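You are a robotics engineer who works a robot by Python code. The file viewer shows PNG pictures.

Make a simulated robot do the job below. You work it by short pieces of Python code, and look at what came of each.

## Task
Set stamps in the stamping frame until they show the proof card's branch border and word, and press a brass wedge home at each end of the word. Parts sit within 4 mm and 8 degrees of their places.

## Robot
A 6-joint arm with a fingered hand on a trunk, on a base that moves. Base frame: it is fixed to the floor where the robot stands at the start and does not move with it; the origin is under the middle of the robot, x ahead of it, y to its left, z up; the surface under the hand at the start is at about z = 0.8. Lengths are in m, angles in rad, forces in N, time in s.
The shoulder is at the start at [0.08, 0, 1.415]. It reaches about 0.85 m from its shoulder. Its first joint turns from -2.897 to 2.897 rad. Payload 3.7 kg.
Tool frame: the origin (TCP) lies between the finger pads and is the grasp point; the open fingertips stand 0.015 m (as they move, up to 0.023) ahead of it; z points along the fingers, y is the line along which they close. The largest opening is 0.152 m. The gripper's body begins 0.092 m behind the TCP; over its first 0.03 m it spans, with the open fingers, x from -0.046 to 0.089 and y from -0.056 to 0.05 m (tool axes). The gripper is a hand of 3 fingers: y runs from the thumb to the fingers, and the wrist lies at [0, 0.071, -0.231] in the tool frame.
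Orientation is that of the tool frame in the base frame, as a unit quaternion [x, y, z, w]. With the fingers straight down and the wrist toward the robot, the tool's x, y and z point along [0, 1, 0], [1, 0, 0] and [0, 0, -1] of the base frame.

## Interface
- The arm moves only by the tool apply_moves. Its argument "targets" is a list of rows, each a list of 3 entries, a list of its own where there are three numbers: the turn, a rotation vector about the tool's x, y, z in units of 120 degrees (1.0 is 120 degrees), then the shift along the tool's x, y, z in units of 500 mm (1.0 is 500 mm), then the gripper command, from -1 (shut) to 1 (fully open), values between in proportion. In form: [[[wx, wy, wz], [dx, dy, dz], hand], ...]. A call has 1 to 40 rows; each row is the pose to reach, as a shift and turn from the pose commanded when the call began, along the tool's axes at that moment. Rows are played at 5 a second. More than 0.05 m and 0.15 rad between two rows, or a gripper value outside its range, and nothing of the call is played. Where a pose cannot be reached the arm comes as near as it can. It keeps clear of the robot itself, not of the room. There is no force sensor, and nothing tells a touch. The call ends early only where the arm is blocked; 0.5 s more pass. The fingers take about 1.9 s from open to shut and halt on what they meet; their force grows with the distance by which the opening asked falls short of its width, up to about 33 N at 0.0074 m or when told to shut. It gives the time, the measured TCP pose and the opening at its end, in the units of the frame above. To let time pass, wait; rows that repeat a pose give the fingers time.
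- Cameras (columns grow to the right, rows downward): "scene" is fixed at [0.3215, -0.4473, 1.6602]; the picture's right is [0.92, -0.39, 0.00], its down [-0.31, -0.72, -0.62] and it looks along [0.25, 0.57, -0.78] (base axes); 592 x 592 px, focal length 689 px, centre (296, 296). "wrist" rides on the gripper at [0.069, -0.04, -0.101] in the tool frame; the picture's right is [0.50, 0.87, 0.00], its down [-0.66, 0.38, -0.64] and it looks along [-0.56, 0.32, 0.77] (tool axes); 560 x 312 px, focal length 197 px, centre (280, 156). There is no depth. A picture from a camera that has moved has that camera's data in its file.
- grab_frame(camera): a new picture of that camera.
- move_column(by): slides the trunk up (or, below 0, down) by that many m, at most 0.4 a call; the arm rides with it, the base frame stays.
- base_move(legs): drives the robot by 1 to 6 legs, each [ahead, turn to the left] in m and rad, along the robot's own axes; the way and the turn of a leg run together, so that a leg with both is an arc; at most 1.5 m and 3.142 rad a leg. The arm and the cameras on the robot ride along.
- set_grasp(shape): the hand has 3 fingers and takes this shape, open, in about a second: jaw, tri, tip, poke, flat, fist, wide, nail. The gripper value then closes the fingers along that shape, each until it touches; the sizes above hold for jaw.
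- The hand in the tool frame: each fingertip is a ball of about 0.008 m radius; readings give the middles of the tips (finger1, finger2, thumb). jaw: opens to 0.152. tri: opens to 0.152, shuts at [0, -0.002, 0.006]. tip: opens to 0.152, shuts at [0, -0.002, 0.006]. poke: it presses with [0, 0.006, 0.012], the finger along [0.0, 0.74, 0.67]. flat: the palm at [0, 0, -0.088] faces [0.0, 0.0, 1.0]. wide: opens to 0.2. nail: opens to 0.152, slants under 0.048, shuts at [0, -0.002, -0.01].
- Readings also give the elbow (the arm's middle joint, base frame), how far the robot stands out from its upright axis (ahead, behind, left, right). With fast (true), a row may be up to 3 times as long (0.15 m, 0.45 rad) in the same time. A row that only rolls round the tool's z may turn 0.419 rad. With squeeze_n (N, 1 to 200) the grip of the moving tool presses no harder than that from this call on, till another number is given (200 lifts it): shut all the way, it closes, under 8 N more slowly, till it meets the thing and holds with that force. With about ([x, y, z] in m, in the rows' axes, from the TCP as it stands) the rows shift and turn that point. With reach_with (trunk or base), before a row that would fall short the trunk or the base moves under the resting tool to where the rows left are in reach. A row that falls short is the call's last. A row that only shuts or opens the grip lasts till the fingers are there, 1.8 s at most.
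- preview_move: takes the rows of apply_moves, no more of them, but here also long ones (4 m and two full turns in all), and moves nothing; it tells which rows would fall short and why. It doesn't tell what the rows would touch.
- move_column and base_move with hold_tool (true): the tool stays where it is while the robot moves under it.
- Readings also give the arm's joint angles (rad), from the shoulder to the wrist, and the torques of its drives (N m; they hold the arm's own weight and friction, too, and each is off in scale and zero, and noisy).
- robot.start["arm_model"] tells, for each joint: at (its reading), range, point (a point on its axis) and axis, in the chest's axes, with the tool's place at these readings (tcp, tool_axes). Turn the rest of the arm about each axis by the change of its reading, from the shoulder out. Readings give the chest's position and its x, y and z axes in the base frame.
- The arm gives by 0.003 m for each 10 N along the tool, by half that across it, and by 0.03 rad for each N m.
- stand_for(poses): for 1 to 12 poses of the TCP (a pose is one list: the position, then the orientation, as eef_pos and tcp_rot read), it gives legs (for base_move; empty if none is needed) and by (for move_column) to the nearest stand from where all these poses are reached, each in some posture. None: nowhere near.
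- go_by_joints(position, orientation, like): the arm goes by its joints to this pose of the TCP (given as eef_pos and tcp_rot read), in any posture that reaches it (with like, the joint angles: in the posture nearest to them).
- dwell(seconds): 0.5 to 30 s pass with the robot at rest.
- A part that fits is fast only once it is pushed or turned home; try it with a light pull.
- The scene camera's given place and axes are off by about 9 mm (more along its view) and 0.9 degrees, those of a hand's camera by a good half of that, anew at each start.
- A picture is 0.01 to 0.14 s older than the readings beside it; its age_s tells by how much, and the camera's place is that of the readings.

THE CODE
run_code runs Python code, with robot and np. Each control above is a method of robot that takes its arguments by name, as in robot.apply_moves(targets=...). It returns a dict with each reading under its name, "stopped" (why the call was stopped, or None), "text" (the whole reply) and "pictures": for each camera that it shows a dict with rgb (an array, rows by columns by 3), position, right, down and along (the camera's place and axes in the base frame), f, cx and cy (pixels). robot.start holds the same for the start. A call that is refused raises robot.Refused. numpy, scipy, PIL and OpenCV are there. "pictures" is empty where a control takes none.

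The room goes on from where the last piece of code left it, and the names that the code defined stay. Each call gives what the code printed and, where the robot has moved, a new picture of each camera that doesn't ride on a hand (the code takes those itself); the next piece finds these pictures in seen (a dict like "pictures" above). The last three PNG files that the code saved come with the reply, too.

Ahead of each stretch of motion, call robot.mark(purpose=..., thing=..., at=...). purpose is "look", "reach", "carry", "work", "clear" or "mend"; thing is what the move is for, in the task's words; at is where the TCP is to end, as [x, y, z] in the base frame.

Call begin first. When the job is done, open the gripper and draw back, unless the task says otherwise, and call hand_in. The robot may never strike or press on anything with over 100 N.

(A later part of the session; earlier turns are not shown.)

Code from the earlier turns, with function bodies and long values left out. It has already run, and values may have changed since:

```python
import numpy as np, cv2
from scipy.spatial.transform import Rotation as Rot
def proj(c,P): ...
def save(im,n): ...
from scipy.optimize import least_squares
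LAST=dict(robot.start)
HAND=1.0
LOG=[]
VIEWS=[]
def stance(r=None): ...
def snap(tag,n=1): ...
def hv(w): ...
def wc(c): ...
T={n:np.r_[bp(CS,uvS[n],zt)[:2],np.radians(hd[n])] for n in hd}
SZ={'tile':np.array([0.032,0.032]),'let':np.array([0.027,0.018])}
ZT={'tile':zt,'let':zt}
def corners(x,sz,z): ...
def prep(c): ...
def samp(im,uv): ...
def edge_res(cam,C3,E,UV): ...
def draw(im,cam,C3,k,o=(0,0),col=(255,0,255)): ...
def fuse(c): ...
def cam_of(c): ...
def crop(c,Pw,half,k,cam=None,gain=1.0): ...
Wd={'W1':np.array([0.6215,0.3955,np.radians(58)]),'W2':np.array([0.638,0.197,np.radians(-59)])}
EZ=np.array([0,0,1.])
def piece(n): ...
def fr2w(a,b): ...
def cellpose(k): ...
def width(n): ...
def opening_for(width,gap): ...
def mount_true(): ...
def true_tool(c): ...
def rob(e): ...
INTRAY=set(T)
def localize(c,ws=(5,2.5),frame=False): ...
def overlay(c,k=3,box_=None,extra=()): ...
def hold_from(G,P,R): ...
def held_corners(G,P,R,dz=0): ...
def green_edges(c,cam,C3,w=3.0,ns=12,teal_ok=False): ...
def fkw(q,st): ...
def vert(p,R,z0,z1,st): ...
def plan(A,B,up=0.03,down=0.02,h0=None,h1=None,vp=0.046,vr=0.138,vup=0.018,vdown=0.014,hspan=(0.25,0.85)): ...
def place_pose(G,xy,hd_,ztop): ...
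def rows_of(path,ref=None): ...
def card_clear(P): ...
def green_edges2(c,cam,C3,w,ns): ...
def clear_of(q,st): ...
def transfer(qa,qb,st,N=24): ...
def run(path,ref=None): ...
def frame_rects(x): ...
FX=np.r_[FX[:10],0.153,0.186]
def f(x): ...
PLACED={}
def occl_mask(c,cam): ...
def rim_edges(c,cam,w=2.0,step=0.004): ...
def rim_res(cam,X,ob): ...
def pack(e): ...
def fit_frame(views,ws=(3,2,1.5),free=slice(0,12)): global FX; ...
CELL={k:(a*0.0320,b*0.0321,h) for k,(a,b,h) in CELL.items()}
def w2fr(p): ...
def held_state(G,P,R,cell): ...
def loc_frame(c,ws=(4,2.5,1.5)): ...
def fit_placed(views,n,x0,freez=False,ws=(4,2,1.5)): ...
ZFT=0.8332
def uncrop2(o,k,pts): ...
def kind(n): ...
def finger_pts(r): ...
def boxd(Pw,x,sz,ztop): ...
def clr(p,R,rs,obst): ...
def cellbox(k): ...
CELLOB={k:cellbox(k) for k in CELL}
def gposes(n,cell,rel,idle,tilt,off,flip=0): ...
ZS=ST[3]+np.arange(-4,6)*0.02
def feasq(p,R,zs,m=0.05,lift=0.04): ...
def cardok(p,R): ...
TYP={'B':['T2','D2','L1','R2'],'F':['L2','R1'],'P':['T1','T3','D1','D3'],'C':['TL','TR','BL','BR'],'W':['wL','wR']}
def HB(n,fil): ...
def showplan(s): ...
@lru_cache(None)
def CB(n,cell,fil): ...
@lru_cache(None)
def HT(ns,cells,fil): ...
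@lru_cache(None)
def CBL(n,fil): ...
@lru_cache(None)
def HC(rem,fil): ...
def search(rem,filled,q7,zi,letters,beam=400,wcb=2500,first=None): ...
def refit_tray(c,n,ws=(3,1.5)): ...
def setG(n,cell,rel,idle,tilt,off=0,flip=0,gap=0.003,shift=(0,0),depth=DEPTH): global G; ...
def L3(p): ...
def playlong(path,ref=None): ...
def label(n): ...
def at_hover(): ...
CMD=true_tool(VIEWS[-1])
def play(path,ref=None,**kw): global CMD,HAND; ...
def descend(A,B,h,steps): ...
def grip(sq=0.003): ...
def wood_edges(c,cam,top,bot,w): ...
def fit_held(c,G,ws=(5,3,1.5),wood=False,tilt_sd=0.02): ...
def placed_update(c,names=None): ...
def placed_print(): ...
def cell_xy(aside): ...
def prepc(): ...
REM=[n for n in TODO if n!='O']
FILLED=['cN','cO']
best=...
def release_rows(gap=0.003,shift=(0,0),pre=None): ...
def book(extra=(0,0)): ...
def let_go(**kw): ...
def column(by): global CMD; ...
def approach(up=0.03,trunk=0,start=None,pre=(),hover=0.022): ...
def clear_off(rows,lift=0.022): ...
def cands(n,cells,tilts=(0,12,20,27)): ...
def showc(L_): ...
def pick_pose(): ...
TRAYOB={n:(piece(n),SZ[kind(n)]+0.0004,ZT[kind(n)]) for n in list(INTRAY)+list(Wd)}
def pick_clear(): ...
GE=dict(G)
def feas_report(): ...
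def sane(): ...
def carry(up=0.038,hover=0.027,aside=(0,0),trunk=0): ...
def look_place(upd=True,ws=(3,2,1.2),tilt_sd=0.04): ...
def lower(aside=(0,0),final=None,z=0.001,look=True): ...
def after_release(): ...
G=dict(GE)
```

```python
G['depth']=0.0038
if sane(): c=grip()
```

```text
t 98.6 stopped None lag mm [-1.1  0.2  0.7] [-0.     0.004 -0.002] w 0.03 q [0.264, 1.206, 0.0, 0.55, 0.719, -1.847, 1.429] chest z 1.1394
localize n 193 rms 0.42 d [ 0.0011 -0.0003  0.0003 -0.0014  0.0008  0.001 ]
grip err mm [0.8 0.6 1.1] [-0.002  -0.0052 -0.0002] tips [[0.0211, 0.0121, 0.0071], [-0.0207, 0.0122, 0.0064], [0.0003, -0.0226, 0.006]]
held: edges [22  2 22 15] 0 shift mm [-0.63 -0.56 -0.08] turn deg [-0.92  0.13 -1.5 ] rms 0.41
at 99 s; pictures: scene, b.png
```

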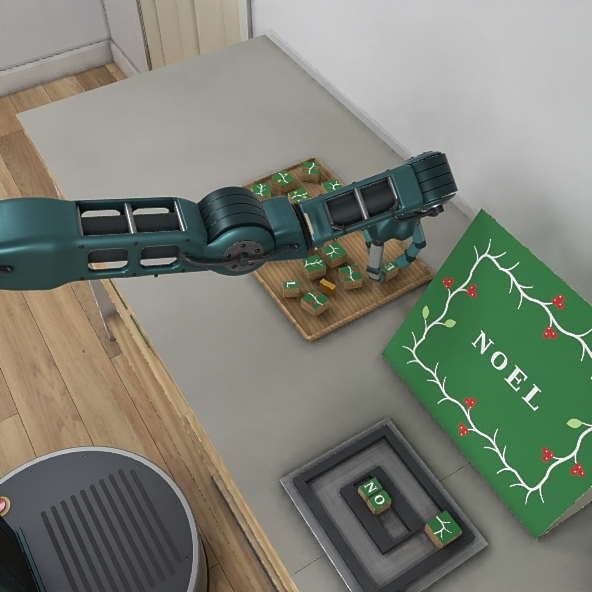

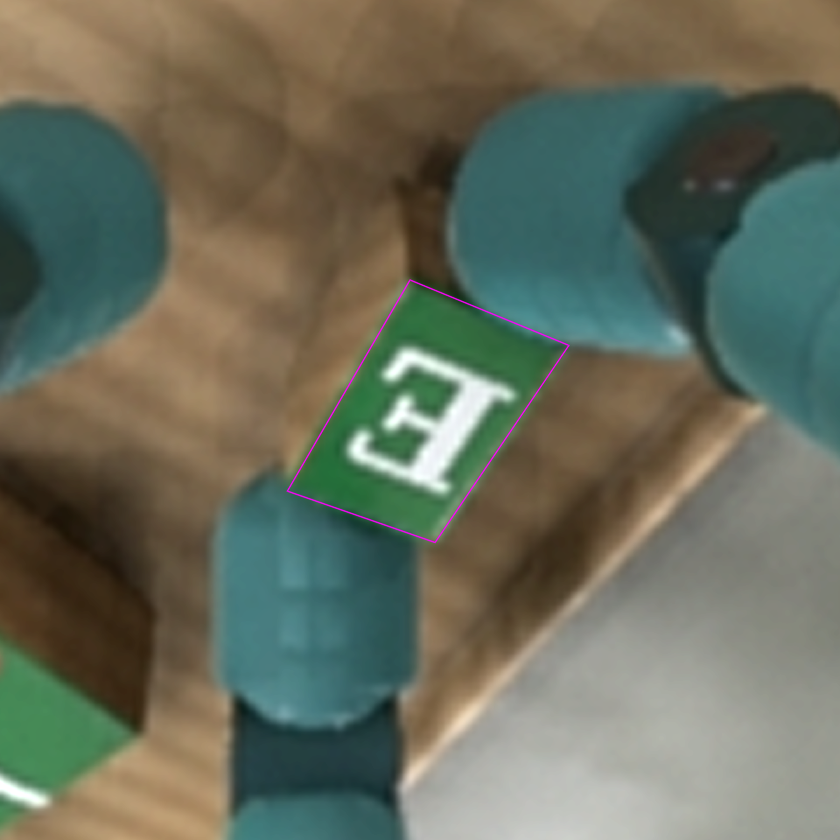

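```python
def lift_by_trunk(by):
    robot.mark(purpose='carry',thing=label(G['n']),at=L3(np.r_[cellpose(G['cell'])[0],0.838]))
    column(by); G['H0']=G['H']
    c=fuse(snap(G['n']+' lifted',2)); P,R=localize(c); H=fit_held(c,G,ws=(4,2,1.5))
    C=held_corners(G,P,R); im,o=crop(c,C.mean(0),60,7,gain=1.4); draw(im,wc(c),C,7,o); save(im,'b.png')
    ok=np.linalg.norm(H[0]-G['H'][0])<0.0015; G['H']=H; return ok
if lift_by_trunk(0.058): c=carry(up=0.002,aside=(0,-0.005))
```

```text
trunk 1.1954 None lag [-1.4 -0.6 -0.1]
localize n 267 rms 0.42 d [ 0.0011  0.0002  0.0006  0.0002 -0.0008  0.0016]
held: edges [18  1 22 14] 0 shift mm [-0.19 -0.33 -0.09] turn deg [-1.44  0.02 -1.87] rms 0.49
plan rows 32 card 0.040 low(mid) 0.830 elbow 0.917 bad [] qend [ 0.82  0.81  0.    1.32 -0.5  -1.66 -2.53]
t 107.0 stopped None lag mm [-2.7  0.1 -0.9] [ 0.001  0.001 -0.   ] w 0.0301 q [0.822, 0.805, 0.0, 1.333, -0.497, -1.663, -2.536] chest z 1.1953
frame loc n 154 201 rms 0.38 d [-0.0002 -0.0008  0.0004  0.0001 -0.0003  0.0009]
held: edges [ 9  1 21 14] 26 shift mm [-0.09 -0.01  0.09] turn deg [ 0.25 -0.06  0.44] rms 0.46
stamp vs cell: top mm [-3.73 -4.5 ] foot mm [-3.73 -4.42] ztop 0.8587 turn 0.44 lean 0.20
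placed: N(-0.3,-0.6,0.0) O(-0.2,-2.8,0.3) C2(-0.9,0.3,0.5)
at 107 s; pictures: scene, b.png, a.png
```

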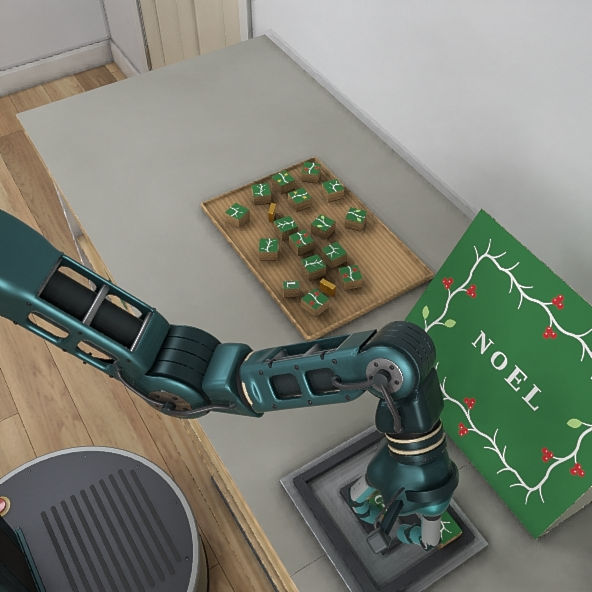

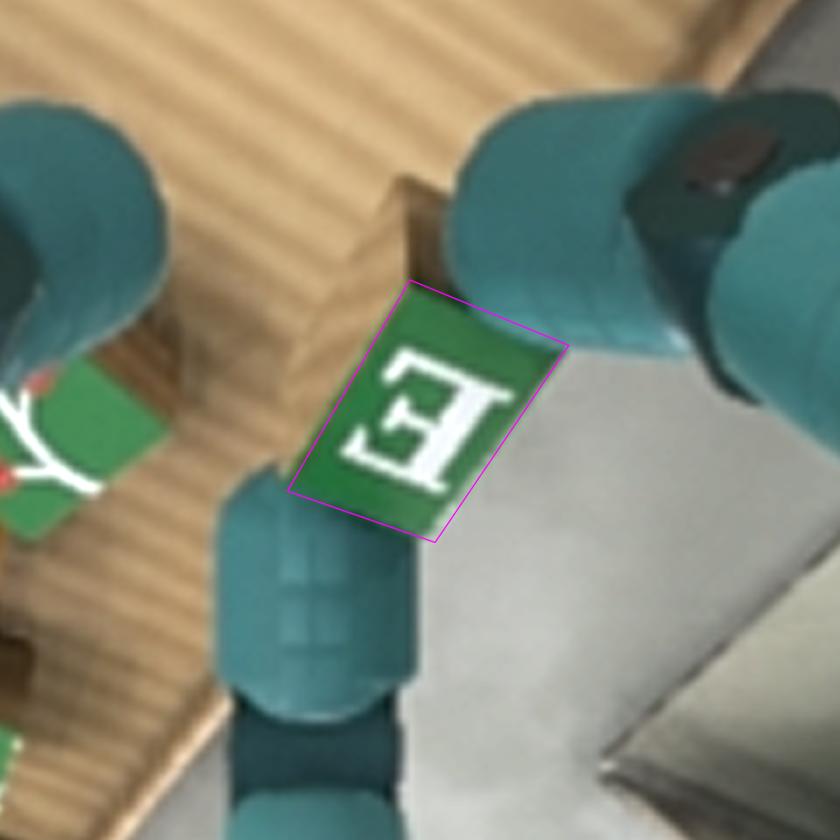

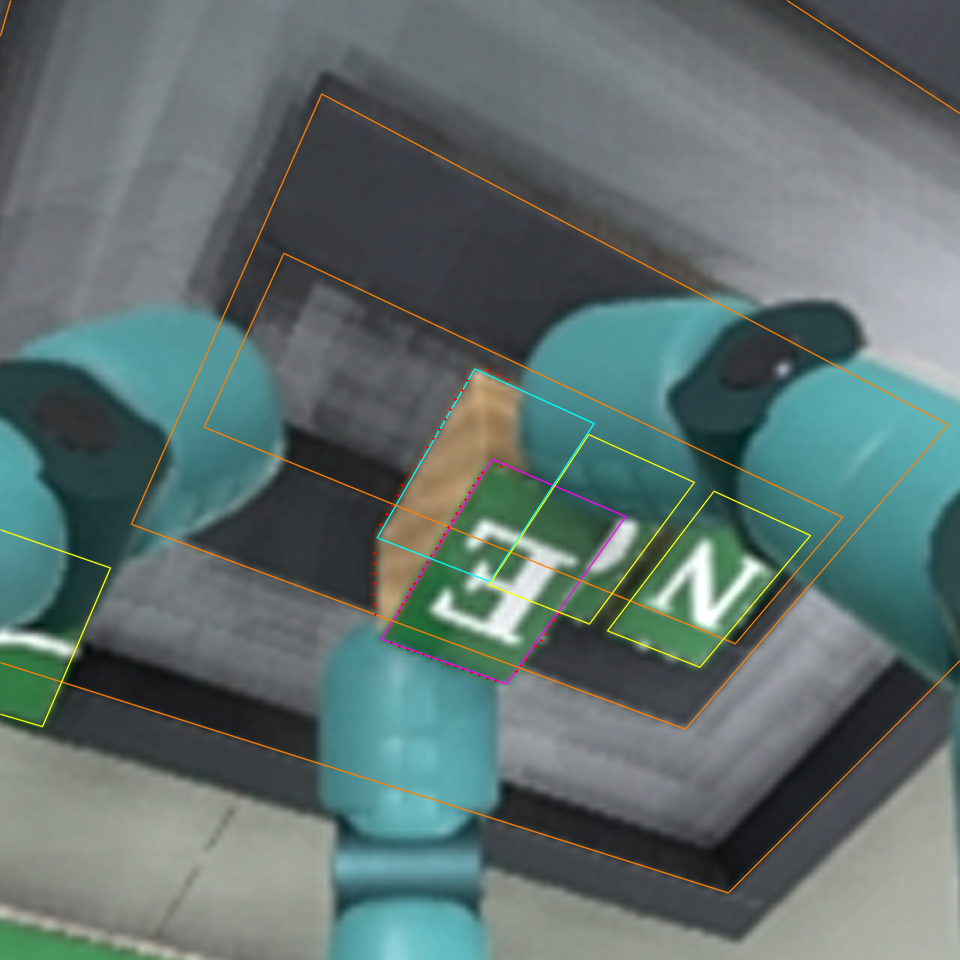

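```python
def half_down(aside=(0,0),z=0.0145):
    P,R=true_tool(VIEWS[-1]); xy,hd_=cell_xy(aside); B=place_pose(G,xy,hd_,ZFT+z); dz=P[2]-B[0][2]
    r=play([(B[0]+h*EZ,B[1],HAND) for h in (dz-0.001,0.55*dz,0.15*dz,0)],ref=(P,R)); G['H0']=G['H']
    return look_place(upd=False,ws=(2,1.2),tilt_sd=0.02)
def held_off():
    P,R=true_tool(VIEWS[-1]); p_,R_=G['H']; return w2fr(P+R@(p_-0.021*R_[:,2]))-CELL[G['cell']][:2]
c=half_down(aside=(0,-0.0045))
if abs(held_off()[0])<0.0015: c=lower(aside=(0,-0.004),final=(0,0.0008),z=0.0015)
```

```text
t 108.3 stopped None lag mm [0.1 0.5 0. ] [-0.004  0.001 -0.   ] w 0.0303 q [0.813, 0.805, 0.0, 1.295, -0.503, -1.637, -2.503] chest z 1.1953
frame loc n 138 189 rms 0.30 d [ 0.0001 -0.0005 -0.0005 -0.0002 -0.0003  0.0005]
held: edges [11  1 21 14] 26 shift mm [-0.25  0.07  0.13] turn deg [-0.44 -0.04 -0.53] rms 0.51
stamp vs cell: top mm [ 1.88 -4.27] foot mm [ 1.91 -4.35] ztop 0.8494 turn -0.58 lean 0.24
placed: N(-0.3,-0.6,0.0) O(-0.2,-2.8,0.3) C2(-0.9,0.3,0.5)
at 108 s; pictures: scene, a.png
```

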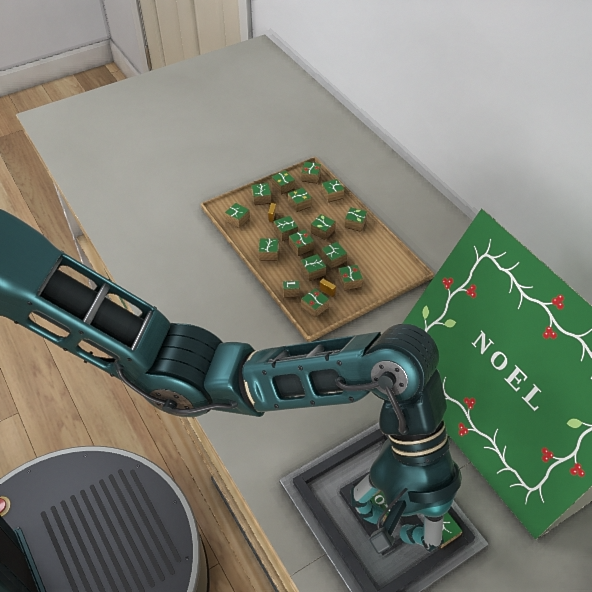

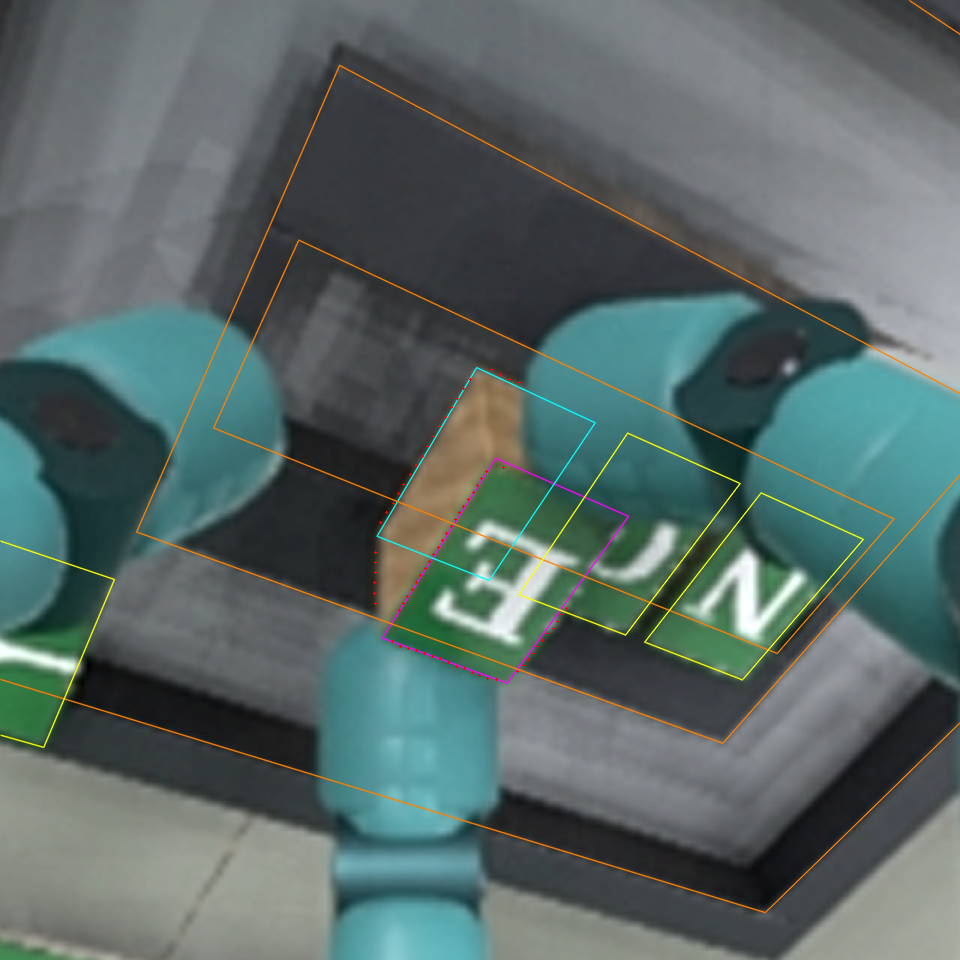

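```python
c=lower(aside=(0,-0.004),final=(0,0.0008),z=0.0015)
```

```text
t 110.2 stopped None lag mm [-0.8 -0.6  0.4] [ 0.004 -0.005  0.002] w 0.0302 q [0.813, 0.771, 0.0, 1.302, -0.499, -1.611, -2.496] chest z 1.1954
torques [-0.92, 13.47, -0.81, 3.33, -0.06, -0.13, -0.27]
frame loc n 156 241 rms 0.37 d [-0.0002 -0.0005 -0.0001  0.0008 -0.0011  0.0001]
held: edges [ 2  1 21 14] 25 shift mm [ 0.15 -0.28 -0.02] turn deg [-2.03 -0.05 -0.38] rms 0.61
stamp vs cell: top mm [-0.28 -1.42] foot mm [-0.18 -2.32] ztop 0.8352 turn -0.52 lean 2.50
placed: N(-0.3,-0.6,0.0) O(-0.2,-2.8,0.3) C2(-0.9,0.3,0.5)
at 110 s; pictures: scene, a.png
```

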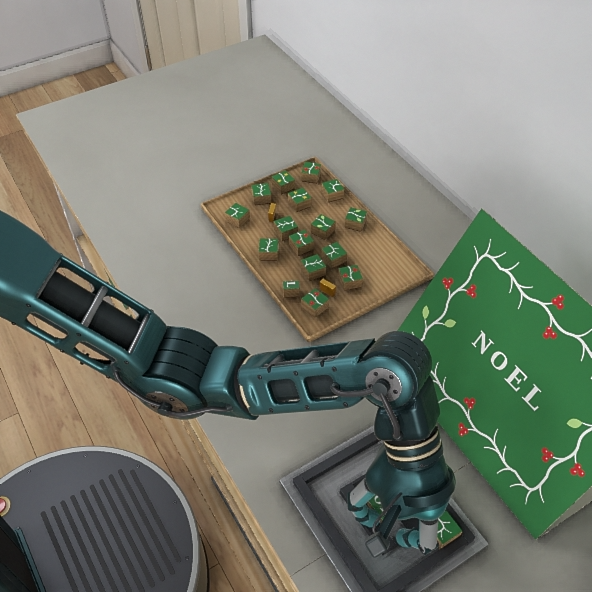

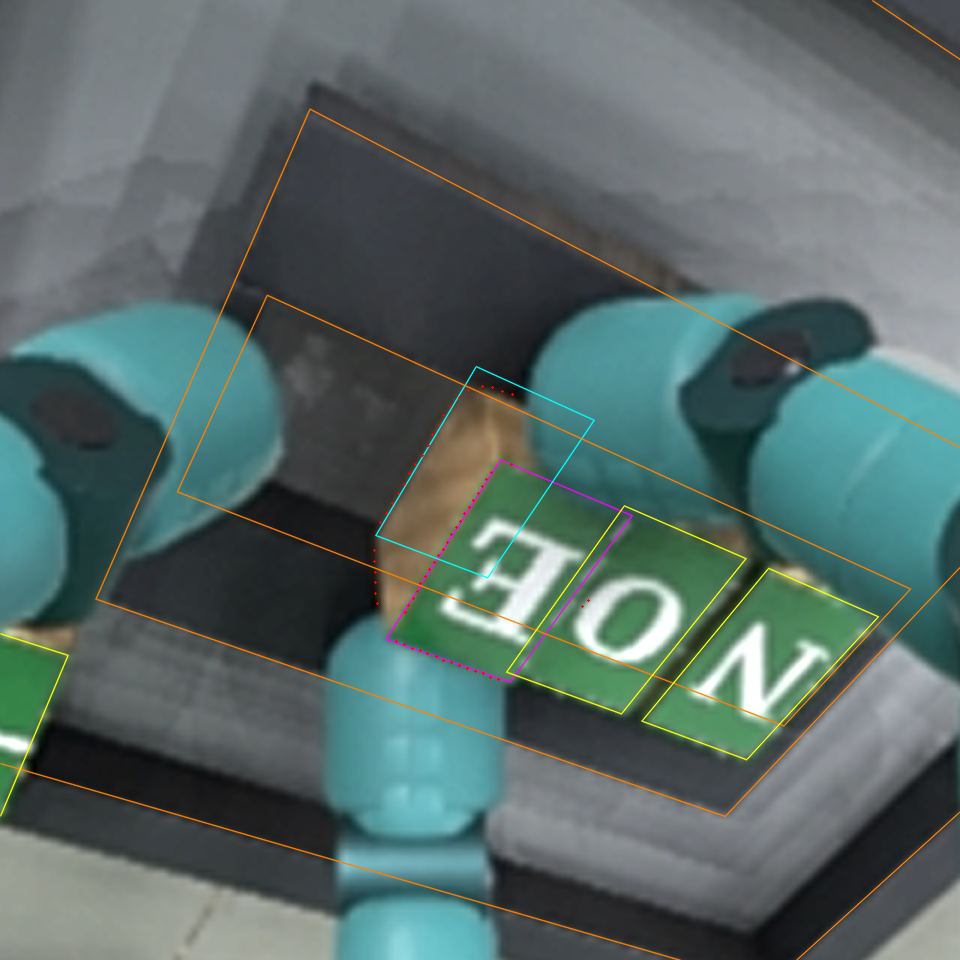

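```python
rows=let_go(pre=(0,0.0025),gap=0.003); PLACED['O'][:2]=fr2w(-0.0002,0.0082); clear_off(rows,0.026); c=after_release()
x=fit_placed([c],'O',PLACED['O']); PLACED['O']=x[:3]; placed_print()
def zi_now(): return int(np.argmin(np.abs(ZS-stance()[3])))
def replan(beam=800,first=None,letters=None):
    global TRAYOB,CELLOB,best
    TRAYOB={n:(piece(n),SZ[kind(n)]+0.0004,ZT[kind(n)]) for n in list(INTRAY)+[w for w in Wd if w in REM]}; CELLOB={k:cellbox(k) for k in CELL}
    best=search(REM,FILLED,LAST['joint angles'][6],zi_now(),[l for l in 'L' if l in REM],beam=beam,first=first)
    if best: showplan(best)
TRAYOB={n:(piece(n),SZ[kind(n)]+0.0004,ZT[kind(n)]) for n in list(INTRAY)+list(Wd)}; CELLOB={k:cellbox(k) for k in CELL}
CAND={n:cands(n,['cL'] if n=='L' else [k for k in TYP[n[0]] if k not in FILLED]) for n in REM}; prepc()
replan(1200)
```

```text
t 112.2 stopped None lag mm [-0.5 -0.2  0.4] [-0.001 -0.002 -0.   ] w 0.0385 q [0.808, 0.799, 0.0, 1.353, -0.504, -1.681, -2.531] chest z 1.1953
frame loc n 161 235 rms 0.37 d [-0.0002 -0.0004 -0.0004 -0.     -0.0004  0.0018]
E at frame mm [ 0.35 -7.07] turn 0.22 z 0.8332 edges [[0, 12, 19, 13]] rms 0.46
placed: N(-0.1,-0.6,0.0) O(-0.1,-0.5,0.3) C2(-0.9,0.3,0.5) E(0.4,1.5,0.2)
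O at frame mm [0.03 5.8 ] turn 0.99 z 0.8332 edges [[5, 0, 10, 10]] rms 0.64
placed: N(-0.1,-0.6,0.0) O(0.0,-2.8,1.0) C2(-0.9,0.3,0.5) E(0.4,1.5,0.2)
cost 183.1
C4 -> BR  flip   0 rel 180 idle f2 tilt  0 off  0  q7 -2.6 -> -2.0 trunk 1.20 1.20  clear 4.0 3.0
B3 -> R2  flip   0 rel 180 idle f2 tilt 27 off  0  q7 -2.5 -> -1.9 trunk 1.20 1.20  clear 4.0 3.0
F2 -> R1  flip   0 rel 180 idle th tilt 27 off  0  q7 -1.7 -> 1.9 trunk 1.20 1.20  clear 4.0 2.6
L  -> cL  flip   0 rel 270 idle f1 tilt 27 off  0  q7 2.9 -> 1.7 trunk 1.20 1.20  clear 4.0 2.6
P1 -> T1  flip   0 rel   0 idle th tilt  0 off -7  q7 2.3 -> -2.3 trunk 1.20 1.20  clear 4.0 1.9
B1 -> T2  flip   0 rel   0 idle f1 tilt  0 off -7  q7 -2.5 -> 1.8 trunk 1.20 1.20  clear 3.2 -2.7
B4 -> D2  flip   0 rel 270 idle th tilt 27 off  0  q7 2.5 -> 2.0 trunk 1.26 1.26  clear 4.0 3.0
P3 -> T3  flip   0 rel 180 idle f2 tilt 12 off -7  q7 2.2 -> 2.8 trunk 1.26 1.26  clear 3.5 -3.8
C3 -> BL  flip   0 rel 180 idle th tilt 20 off  0  q7 1.5 -> -2.2 trunk 1.26 1.26  clear 4.0 3.0
C1 -> TL  flip   0 rel 270 idle th tilt 20 off  0  q7 -2.5 -> -2.1 trunk 1.26 1.26  clear 4.0 2.2
P4 -> D3  flip   0 rel   0 idle f2 tilt 20 off  0  q7 -1.9 -> 2.7 trunk 1.26 1.26  clear 4.0 -0.8
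B2 -> L1  flip   0 rel 180 idle f1 tilt 12 off -4  q7 2.8 -> -2.9 trunk 1.26 1.26  clear 4.0 0.5
F1 -> L2  flip   0 rel   0 idle th tilt 27 off -7  q7 -1.8 -> 2.0 trunk 1.26 1.26  clear 4.0 2.9
P2 -> D1  flip   0 rel   0 idle f2 tilt 20 off  0  q7 2.4 -> 2.8 trunk 1.26 1.26  clear 3.7 -1.2
W1 -> wL  flip   0 rel 270 idle f1 tilt 12 off  0  q7 2.0 -> 1.8 trunk 1.26 1.26  clear 4.0 -4.0
W2 -> wR  flip 180 rel  90 idle f2 tilt 12 off  0  q7 1.6 -> 2.7 trunk 1.32 1.32  clear 4.0 -4.0
at 112 s; pictures: scene, b.png
```

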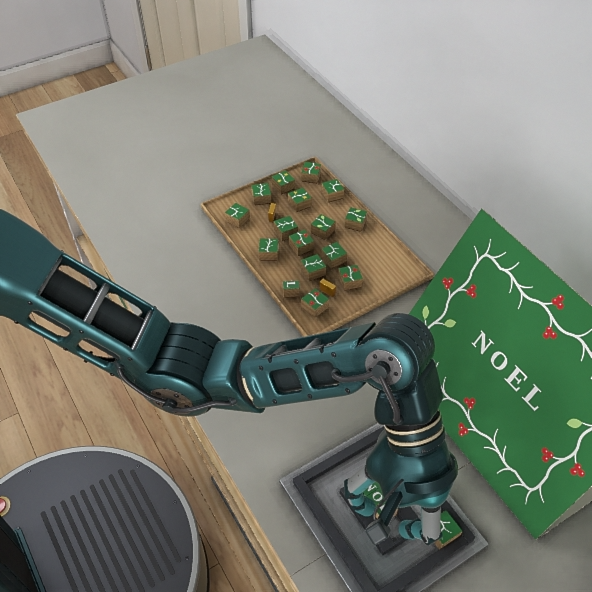

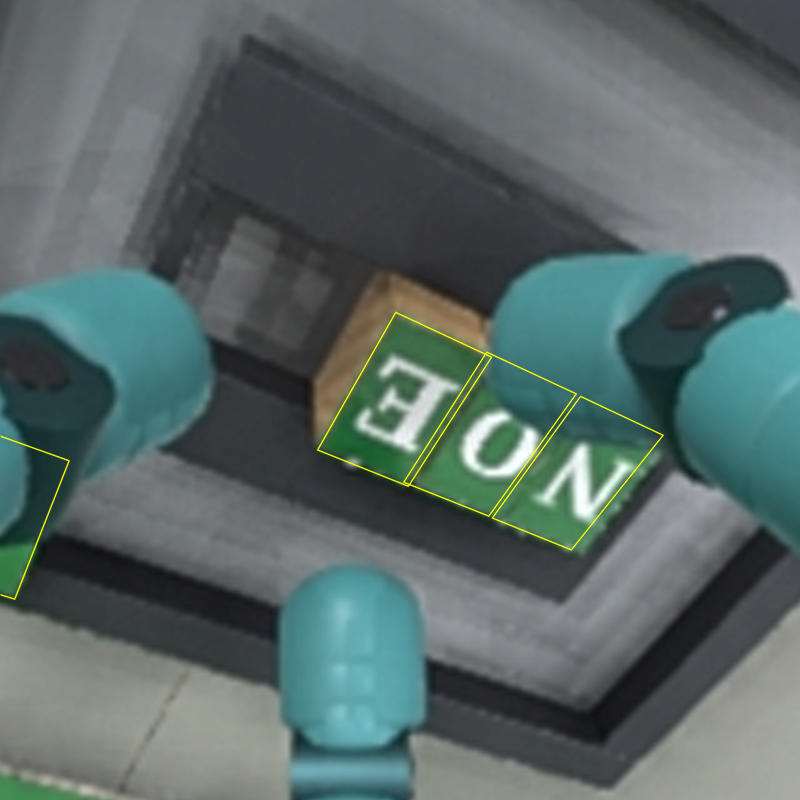

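```python
for n,b in (('N',0.027),('O',0.010),('E',-0.0071)): PLACED[n]=np.r_[fr2w(0,b),FX[2]]
placed_update(VIEWS[-1],['N']); placed_print()
def blend_ref(w=0.6):
    P,R=true_tool(VIEWS[-1]); return CMD[0]+w*(P-CMD[0]),CMD[1]@Rot.from_rotvec(w*Rot.from_matrix(CMD[1].T@R).as_rotvec()).as_matrix()
def grip(sq=0.003,**kw):
    n=G['n']; P,R=true_tool(VIEWS[-1]); gp,gR=pick_pose(); hg=hv(opening_for(width(n),0)-sq); s=G['shift']
    path=descend((P,R),(gp+s,gR),HAND,(0.8,0.45,0.15,0))+[(gp+s*0.5,gR,HAND),(gp,gR,hg),(gp,gR,hg)]
    r=play(path,ref=blend_ref(),**kw); INTRAY.discard(n)
    c=fuse(snap(n+' grip',2)); P,R=localize(c); print('grip err mm',((P-gp)*1e3).round(1),Rot.from_matrix(R@gR.T).as_rotvec().round(4),'tips',r['fingertips'])
    hold_from(G,P,R); G['H0']=G['H']
    if n[0]!='W': G['H']=fit_held(c,G)
    C=held_corners(G,P,R); im,o=crop(c,C.mean(0),60,6,gain=1.4); draw(im,wc(c),C,6,o); draw(im,wc(c),held_corners(G,P,R,-0.0203),6,o,(0,255,255)); save(im,'b.png'); return c
def lower(aside=(0,0),final=None,z=0.001):
    P,R=true_tool(VIEWS[-1]); xy,hd_=cell_xy(aside); B=place_pose(G,xy,hd_,ZFT+z); dz=P[2]-B[0][2]
    hs=[dz-0.001,dz-0.004,0.017,0.011,0.007,0.003,0] if dz>0.022 else [dz-0.0005,dz-0.002]+[h for h in(0.011,0.007,0.003,0) if h<dz-0.004]
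    path=[(B[0]+h*EZ,B[1],HAND) for h in hs]
    if final is not None:
        B2=place_pose(G,cell_xy(final)[0],hd_,ZFT+z); path+=[(0.5*(B[0]+B2[0]),B[1],HAND),(B2[0],B[1],HAND)]
    r=play(path,ref=blend_ref()); print('torques',r['joint torques']); G['H0']=G['H']
    return look_place(upd=False,ws=(2,1.2),tilt_sd=0.02)
def half_down(aside=(0,0),z=0.0145):
    P,R=true_tool(VIEWS[-1]); xy,hd_=cell_xy(aside); B=place_pose(G,xy,hd_,ZFT+z); dz=P[2]-B[0][2]
    r=play([(B[0]+h*EZ,B[1],HAND) for h in (dz-0.001,0.55*dz,0.15*dz,0)],ref=blend_ref()); G['H0']=G['H']
    return look_place(upd=False,ws=(2,1.2),tilt_sd=0.02)
def tray_check():
    """scene picture: is every stamp that can be seen still where it was?"""
    sc=dict(robot.grab_frame(camera='scene')['pictures']['scene'],scene=True); prep(sc); out={}
    for n in INTRAY:
        C=corners(T[n],SZ[kind(n)]*0.8,ZT[kind(n)]); out[n]=int((samp(sc['g'],proj(cam_of(sc),C))>25).sum())
    print('not fully seen in place:',{k:v for k,v in out.items() if v<4})
tray_check()
setG('C4','BR',180,'f2',0,depth=0.004); feas_report()
c=approach(up=0.008)
if sane(): c=grip(squeeze_n=6)
```

```text
placed: N(0.0,1.5,0.1) O(0.0,1.4,0.0) C2(-0.9,0.3,0.5) E(-0.0,1.5,0.0)
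not fully seen in place: {}
pick 0 ([-0.45, 0.5, 0.0, 1.81, -0.37, -1.69, -2.71], True, [0.287, 0.786, 0.912])
pick 0.04 ([-0.45, 0.57, 0.0, 1.86, -0.38, -1.8, -2.75], True, [0.294, 0.826, 0.927])
place 0 ([0.89, 0.84, 0.0, 1.15, -0.66, -1.68, -2.09], True, [0.129, 0.792, 0.994])
place 0.04 ([0.89, 0.89, 0.0, 1.21, -0.67, -1.77, -2.16], True, [0.149, 0.832, 1.007])
tray {} frame {}
plan rows 17 card 0.051 low(mid) 0.823 elbow 0.920 bad [] qend [-0.45  0.54  0.    1.84 -0.38 -1.75 -2.73]
t 116.0 stopped None lag mm [-0.1 -1.5 -3.1] [ 0.003  0.    -0.   ] w 0.0445 q [-0.447, 0.527, 0.0, 1.841, -0.377, -1.747, -2.733] chest z 1.1953
localize n 136 rms 0.42 d [-0.0008  0.0002  0.0002 -0.0007 -0.      0.0004]
C4 refit mm [-0.06  0.02] deg 0.17 edges [18 17 20 20] rms 0.49
hover offset mm [ 0.3 -0.7 19.4] rot [ 0.0004 -0.0017  0.0003]
t 118.0 stopped None lag mm [ 0.1 -0.7 -0.3] [ 0.003 -0.     0.003] w 0.0375 q [-0.45, 0.496, 0.0, 1.815, -0.375, -1.695, -2.707] chest z 1.1953
localize n 82 rms 0.44 d [-0.0011  0.0001  0.001  -0.0001 -0.0003  0.0008]
grip err mm [-0.7  0.9  0.3] [ 0.0002 -0.0024 -0.0043] tips [[0.0209, 0.011, 0.0044], [-0.0166, 0.0101, 0.0033], [-0.0003, -0.026, 0.0046]]
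held: edges [20 21 19 24] 0 shift mm [-1.24  0.53 -0.15] turn deg [-0.01 -0.08 -0.68] rms 0.59
at 118 s; pictures: scene, a.png, b.png
```

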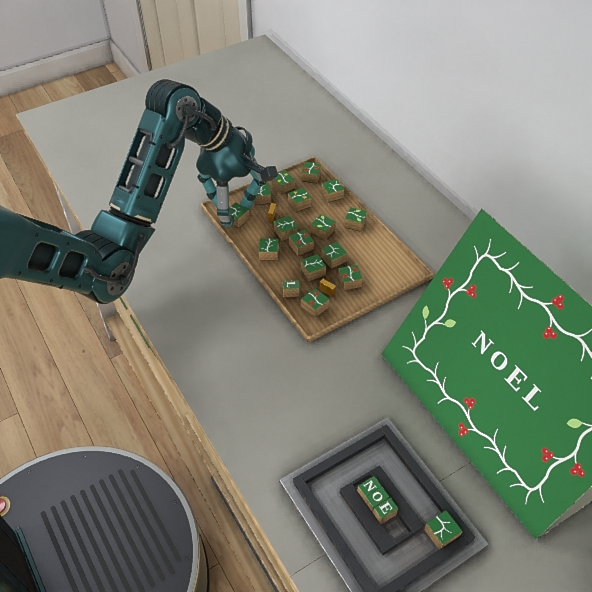

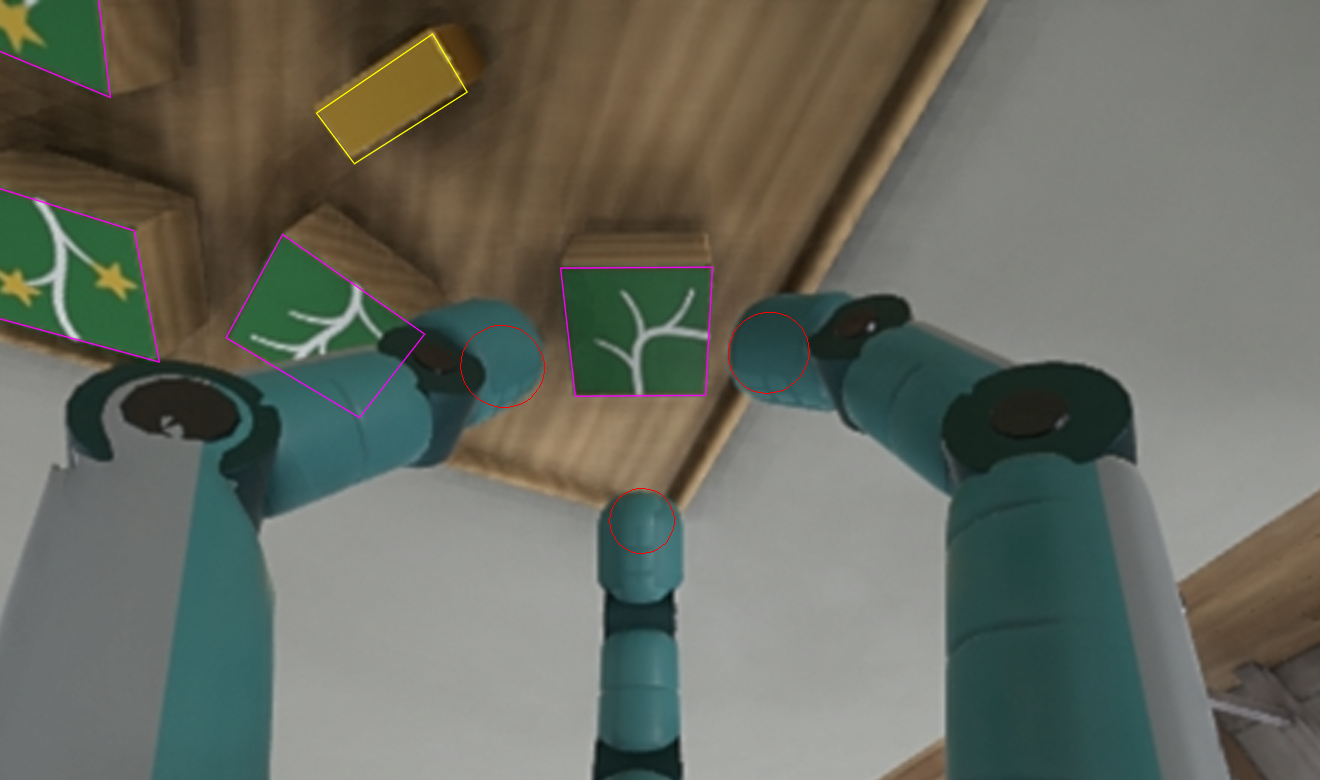

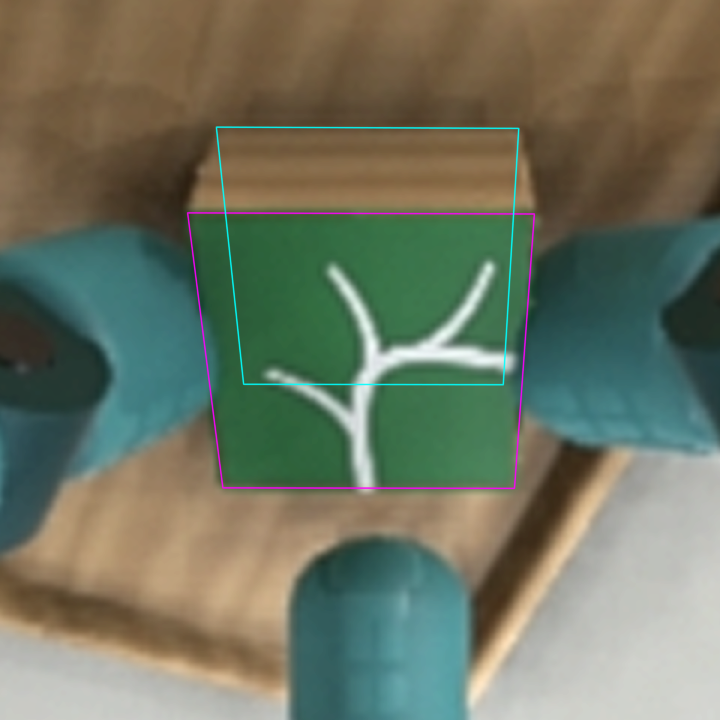

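```python
c=carry(hover=0.016)
```

```text
plan rows 22 card 0.050 low(mid) 0.827 elbow 0.914 bad [] qend [ 0.89  0.85  0.    1.18 -0.66 -1.71 -2.13]
t 122.8 stopped None lag mm [-1.7 -1.   1.4] [0.005 0.004 0.001] w 0.0369 q [0.89, 0.852, 0.0, 1.187, -0.663, -1.717, -2.133] chest z 1.1953
frame loc n 165 216 rms 0.32 d [-0.0002 -0.0003  0.0004  0.0016 -0.0005  0.0005]
held: edges [19 22 21 24] 38 shift mm [-0.09  0.25  0.36] turn deg [-0.15 -0.98 -0.31] rms 0.64
stamp vs cell: top mm [-1.2  -0.79] foot mm [-1.72 -0.77] ztop 0.8508 turn -0.40 lean 1.41
placed: N(0.0,1.5,0.1) O(0.0,1.4,0.0) C2(-0.9,0.4,0.5) E(0.3,1.4,-0.0)
at 123 s; pictures: scene, a.png
```

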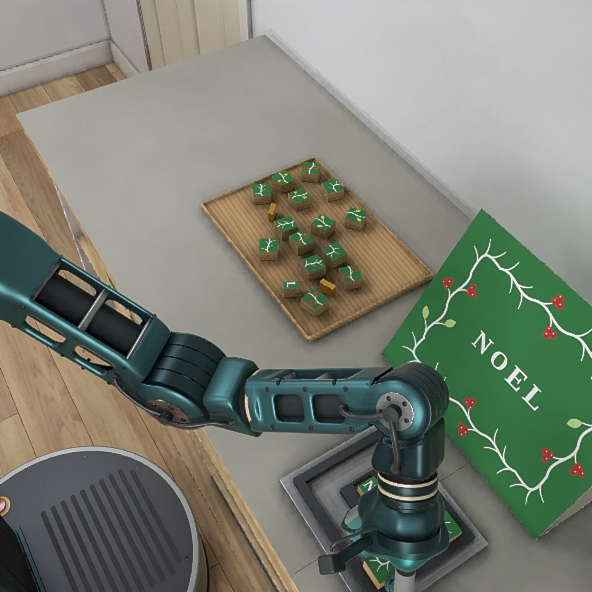

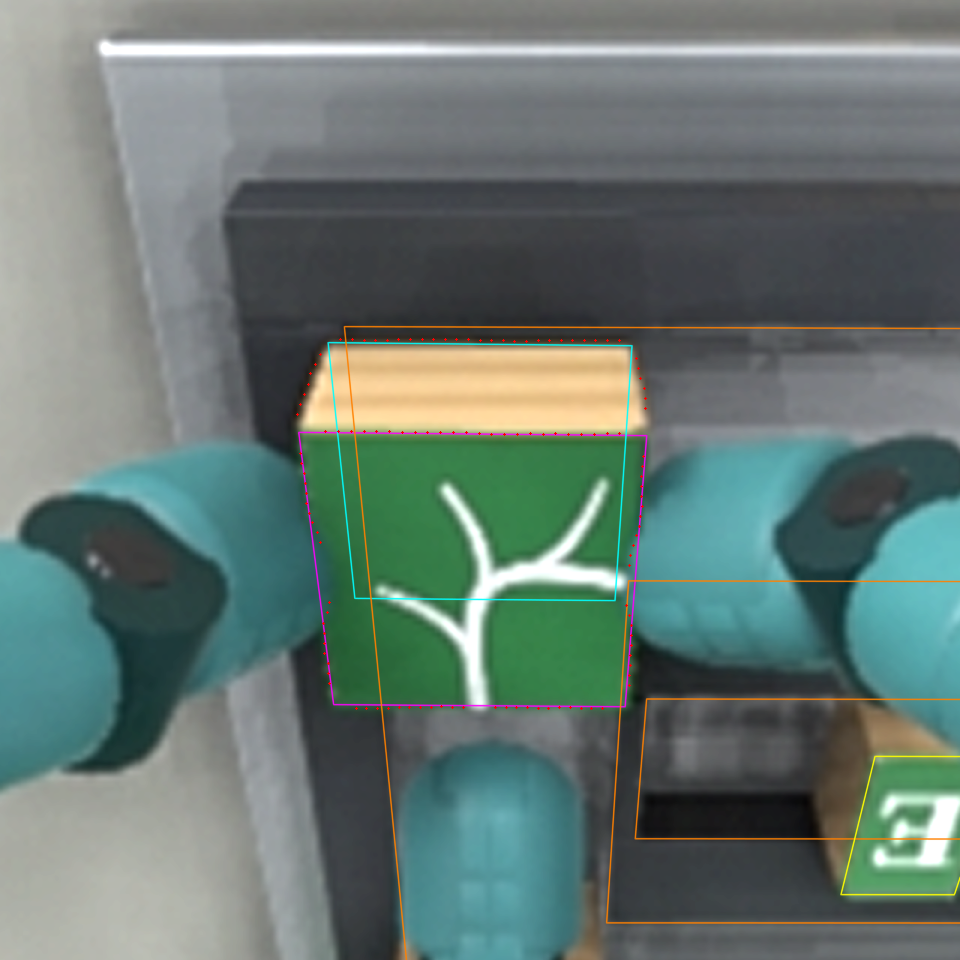

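```python
def held_z():
    P,R=true_tool(VIEWS[-1]); return (P+R@G['H'][0])[2]
def seated(zmax=0.005,tol=0.0025): return held_z()<ZFT+zmax and np.abs(held_off()).max()<tol
c=lower(aside=(0.0005,0.0002),z=0.0008)
if seated(): clear_off(let_go(gap=0.003),0.026); c=after_release()
```

```text
t 124.3 stopped None lag mm [-0.7 -1.3  2. ] [ 0.    -0.003  0.001] w 0.0364 q [0.894, 0.82, 0.0, 1.194, -0.641, -1.681, -2.107] chest z 1.1953
torques [-0.2, 15.63, -0.6, 4.1, -0.49, 0.51, -0.23]
frame loc n 179 229 rms 0.46 d [-0.      0.0002  0.0009  0.0014 -0.0008 -0.0003]
held: edges [19 22 21 24] 39 shift mm [-0.43 -0.08 -0.32] turn deg [0.05 0.73 0.17] rms 0.67
stamp vs cell: top mm [2.15 0.06] foot mm [ 2.47 -0.03] ztop 0.8346 turn 0.24 lean 0.90
placed: N(0.0,1.5,0.1) O(0.0,1.4,0.0) C2(-0.9,0.4,0.5) E(0.3,1.4,-0.0)
t 126.3 stopped None lag mm [-1.   0.4 -0.2] [ 0.002 -0.003 -0.001] w 0.0442 q [0.895, 0.843, 0.0, 1.243, -0.646, -1.737, -2.152] chest z 1.1953
frame loc n 177 274 rms 0.39 d [-0.0001  0.0001  0.0006 -0.0002 -0.0012 -0.0002]
C4 at frame mm [-47.9  -64.55] turn 0.11 z 0.8332 edges [[18, 20, 20, 18]] rms 0.57
placed: N(0.0,1.5,0.1) O(0.0,1.4,0.0) C2(-0.9,0.4,0.5) E(0.4,1.3,-0.0) C4(0.3,0.0,0.1)
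at 126 s; pictures: scene, a.png, b.png
```

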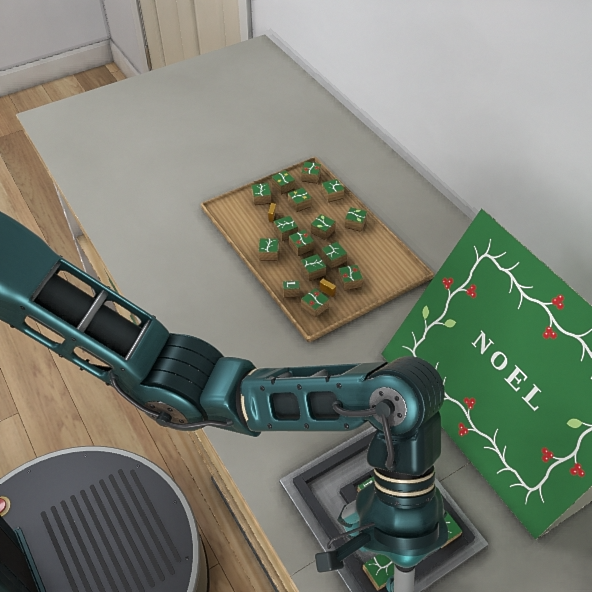

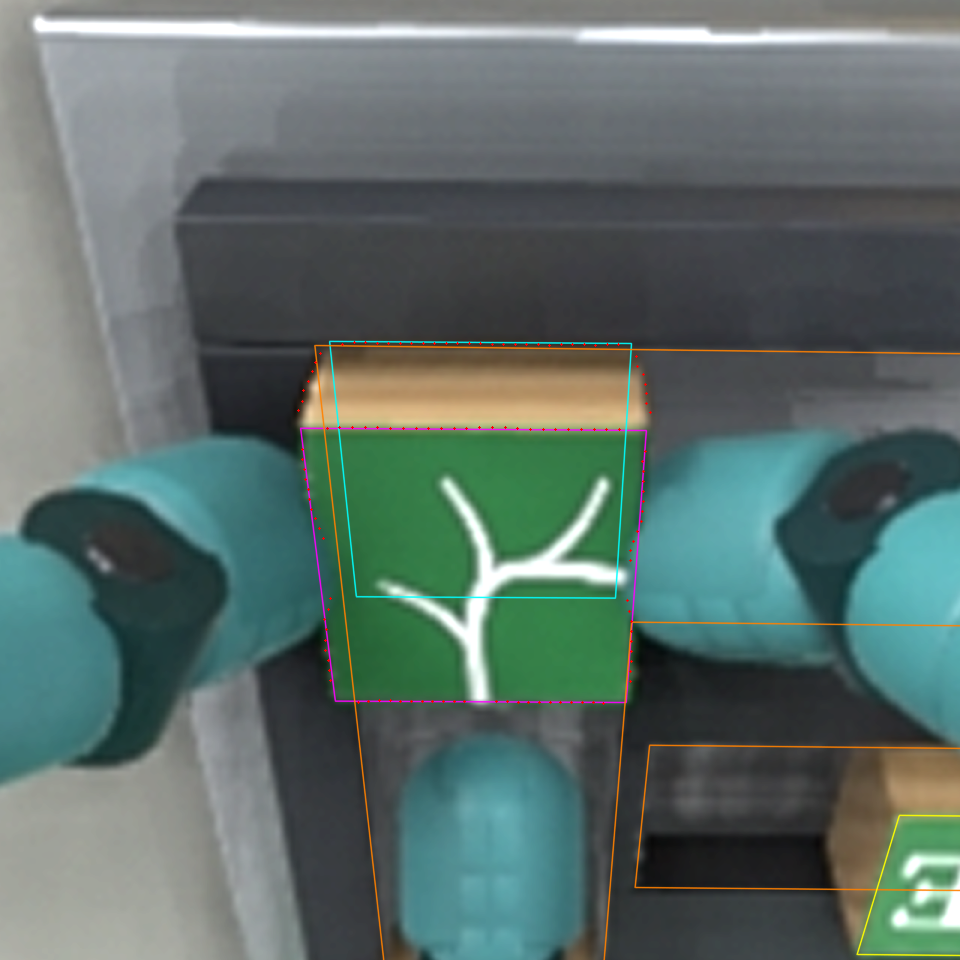

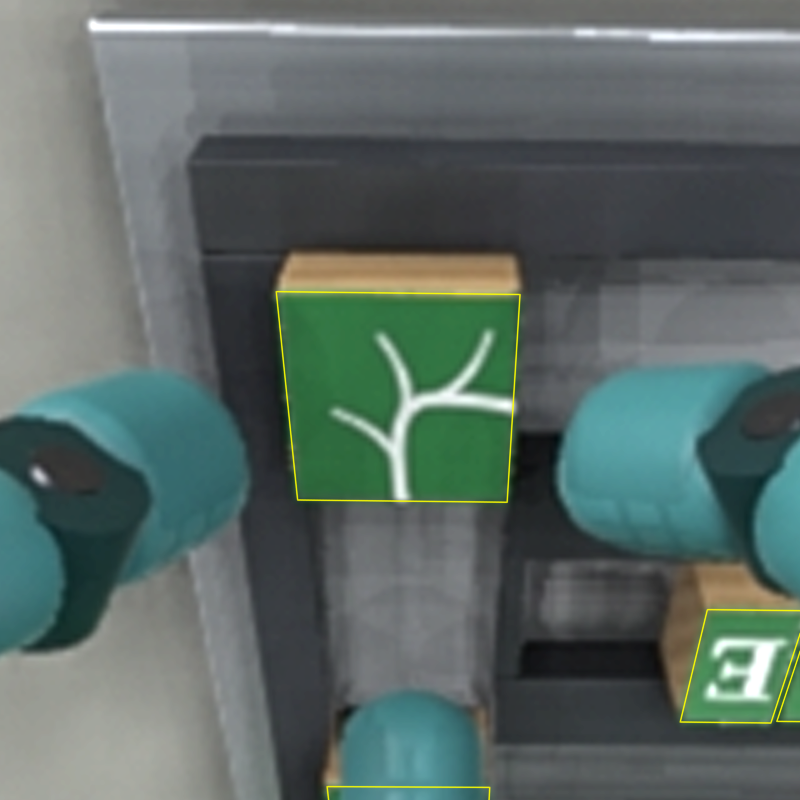

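```python
def fit_held(c,G,ws=(5,3,1.5),wood=False,tilt_sd=0.02):
    mp,mr=mount_true(); cam=dict(position=mp,right=mr[:,0],down=mr[:,1],along=mr[:,2],f=c['f'],cx=c['cx'],cy=c['cy'])
    p0,R0_=G['H0']; sz=SZ[kind(G['n'])]; loc=corners([0,0,0],sz+0.0001,0); x=np.zeros(6); pv=G['pv']
    tl=corners([0,0,0],sz+0.0009,0); bl=corners([0,0,0],sz+0.0009,-0.0205)
    sd=np.array([0.006,0.006,0.04]); sd[0 if G['rel']%180 else 1]=tilt_sd    # it can swing about the pinch line only
    def pose(x):
        Rd=Rot.from_rotvec(R0_@x[3:]).as_matrix(); return pv+Rd@(p0-pv)+R0_@x[:3],Rd@R0_
    for w in ws:
        p_,R_=pose(x); e=green_edges2(c,cam,p_+loc@R_.T,w,24)
        E=np.array([a for a,_ in e]); UV=np.array([b for _,b in e])
        we=wood_edges(c,cam,p_+tl@R_.T,p_+bl@R_.T,max(w,2)) if wood else []
        if we: I,J,WU=pack(we)
        def f(x):
            p_,R_=pose(x); r=[rob(edge_res(cam,p_+loc@R_.T,E,UV)/0.35),x[:2]/0.002,x[2:3]/0.00015,x[3:]/sd]
            if we:
                q=proj(cam,p_+np.vstack([tl,bl])@R_.T); t=q[J]-q[I]; t/=np.linalg.norm(t,axis=1)[:,None]; d=WU-q[I]
                r.append(rob((d[:,0]*t[:,1]-d[:,1]*t[:,0])/0.7))
            return np.concatenate(r)
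        s=least_squares(f,x,x_scale=0.001); x=s.x
    print('held: edges',np.bincount(E,minlength=4),len(we),'shift mm',(x[:3]*1e3).round(2),'turn deg',np.degrees(x[3:]).round(2),'rms %.2f'%np.sqrt(np.mean(s.fun**2)))
    G['pts']=[u for _,u in e]+[u for _,_,u in we]
    return pose(x)
def grip_ok():
    P,R=true_tool(VIEWS[-1]); gp,gR=pick_pose()
    return np.linalg.norm(G['H'][0]-G['H0'][0])<0.004 and (P-gp)[2]<0.0016 and np.linalg.norm((P-gp)[:2])<0.003
tray_check()
setG('B3','R2',180,'f2',27,depth=0.005); feas_report()
c=approach(up=0.008)
if sane():
    c=grip(squeeze_n=6)
    if grip_ok(): c=carry(aside=(0.002,0))
```

```text
not fully seen in place: {'L': 3}
pick 0 ([0.05, 0.56, 0.0, 1.67, 0.06, -1.64, -2.44], True, [0.114, 0.793, 0.925])
pick 0.04 ([0.05, 0.62, 0.0, 1.72, 0.06, -1.75, -2.44], True, [0.121, 0.833, 0.939])
place 0 ([1.02, 0.68, 0.0, 1.45, -0.26, -1.59, -1.97], True, [0.114, 0.8, 0.953])
place 0.04 ([1.02, 0.74, 0.0, 1.51, -0.26, -1.7, -2.0], True, [0.134, 0.84, 0.967])
tray {'F2': 4.1, 'P2': 3.9, 'P4': 4.7} frame {}
plan rows 16 card 0.043 low(mid) 0.830 elbow 0.932 bad [] qend [ 0.05  0.59  0.    1.7   0.06 -1.7  -2.44]
t 129.9 stopped None lag mm [-0.9  1.3 -0.8] [-0.    -0.    -0.001] w 0.0442 q [0.051, 0.592, 0.0, 1.707, 0.056, -1.709, -2.436] chest z 1.1954
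localize n 245 rms 0.42 d [-0.0005  0.0003  0.0001 -0.0014 -0.0006 -0.0003]
B3 refit mm [-0.04 -0.04] deg -0.08 edges [18 19 17 15] rms 0.46
hover offset mm [-0.8  1.3 22.1] rot [ 0.0016  0.0008 -0.0009]
t 132.1 stopped None lag mm [0.9 0.2 2.2] [-0.002 -0.002  0.003] w 0.0334 q [0.052, 0.567, 0.0, 1.665, 0.056, -1.641, -2.442] chest z 1.1953
localize n 155 rms 0.44 d [-0.0013  0.0003  0.0006 -0.0003  0.0003 -0.0007]
grip err mm [2.  0.3 1.6] [ 0.0011  0.0012 -0.0004] tips [[0.0224, 0.0129, 0.0051], [-0.0155, 0.0092, 0.0036], [0.0, -0.0253, 0.0057]]
held: edges [14 21 18 21] 0 shift mm [-2.29  1.43  0.09] turn deg [-0.04  0.83 -0.2 ] rms 0.56
at 132 s; pictures: scene, a.png, b.png
```

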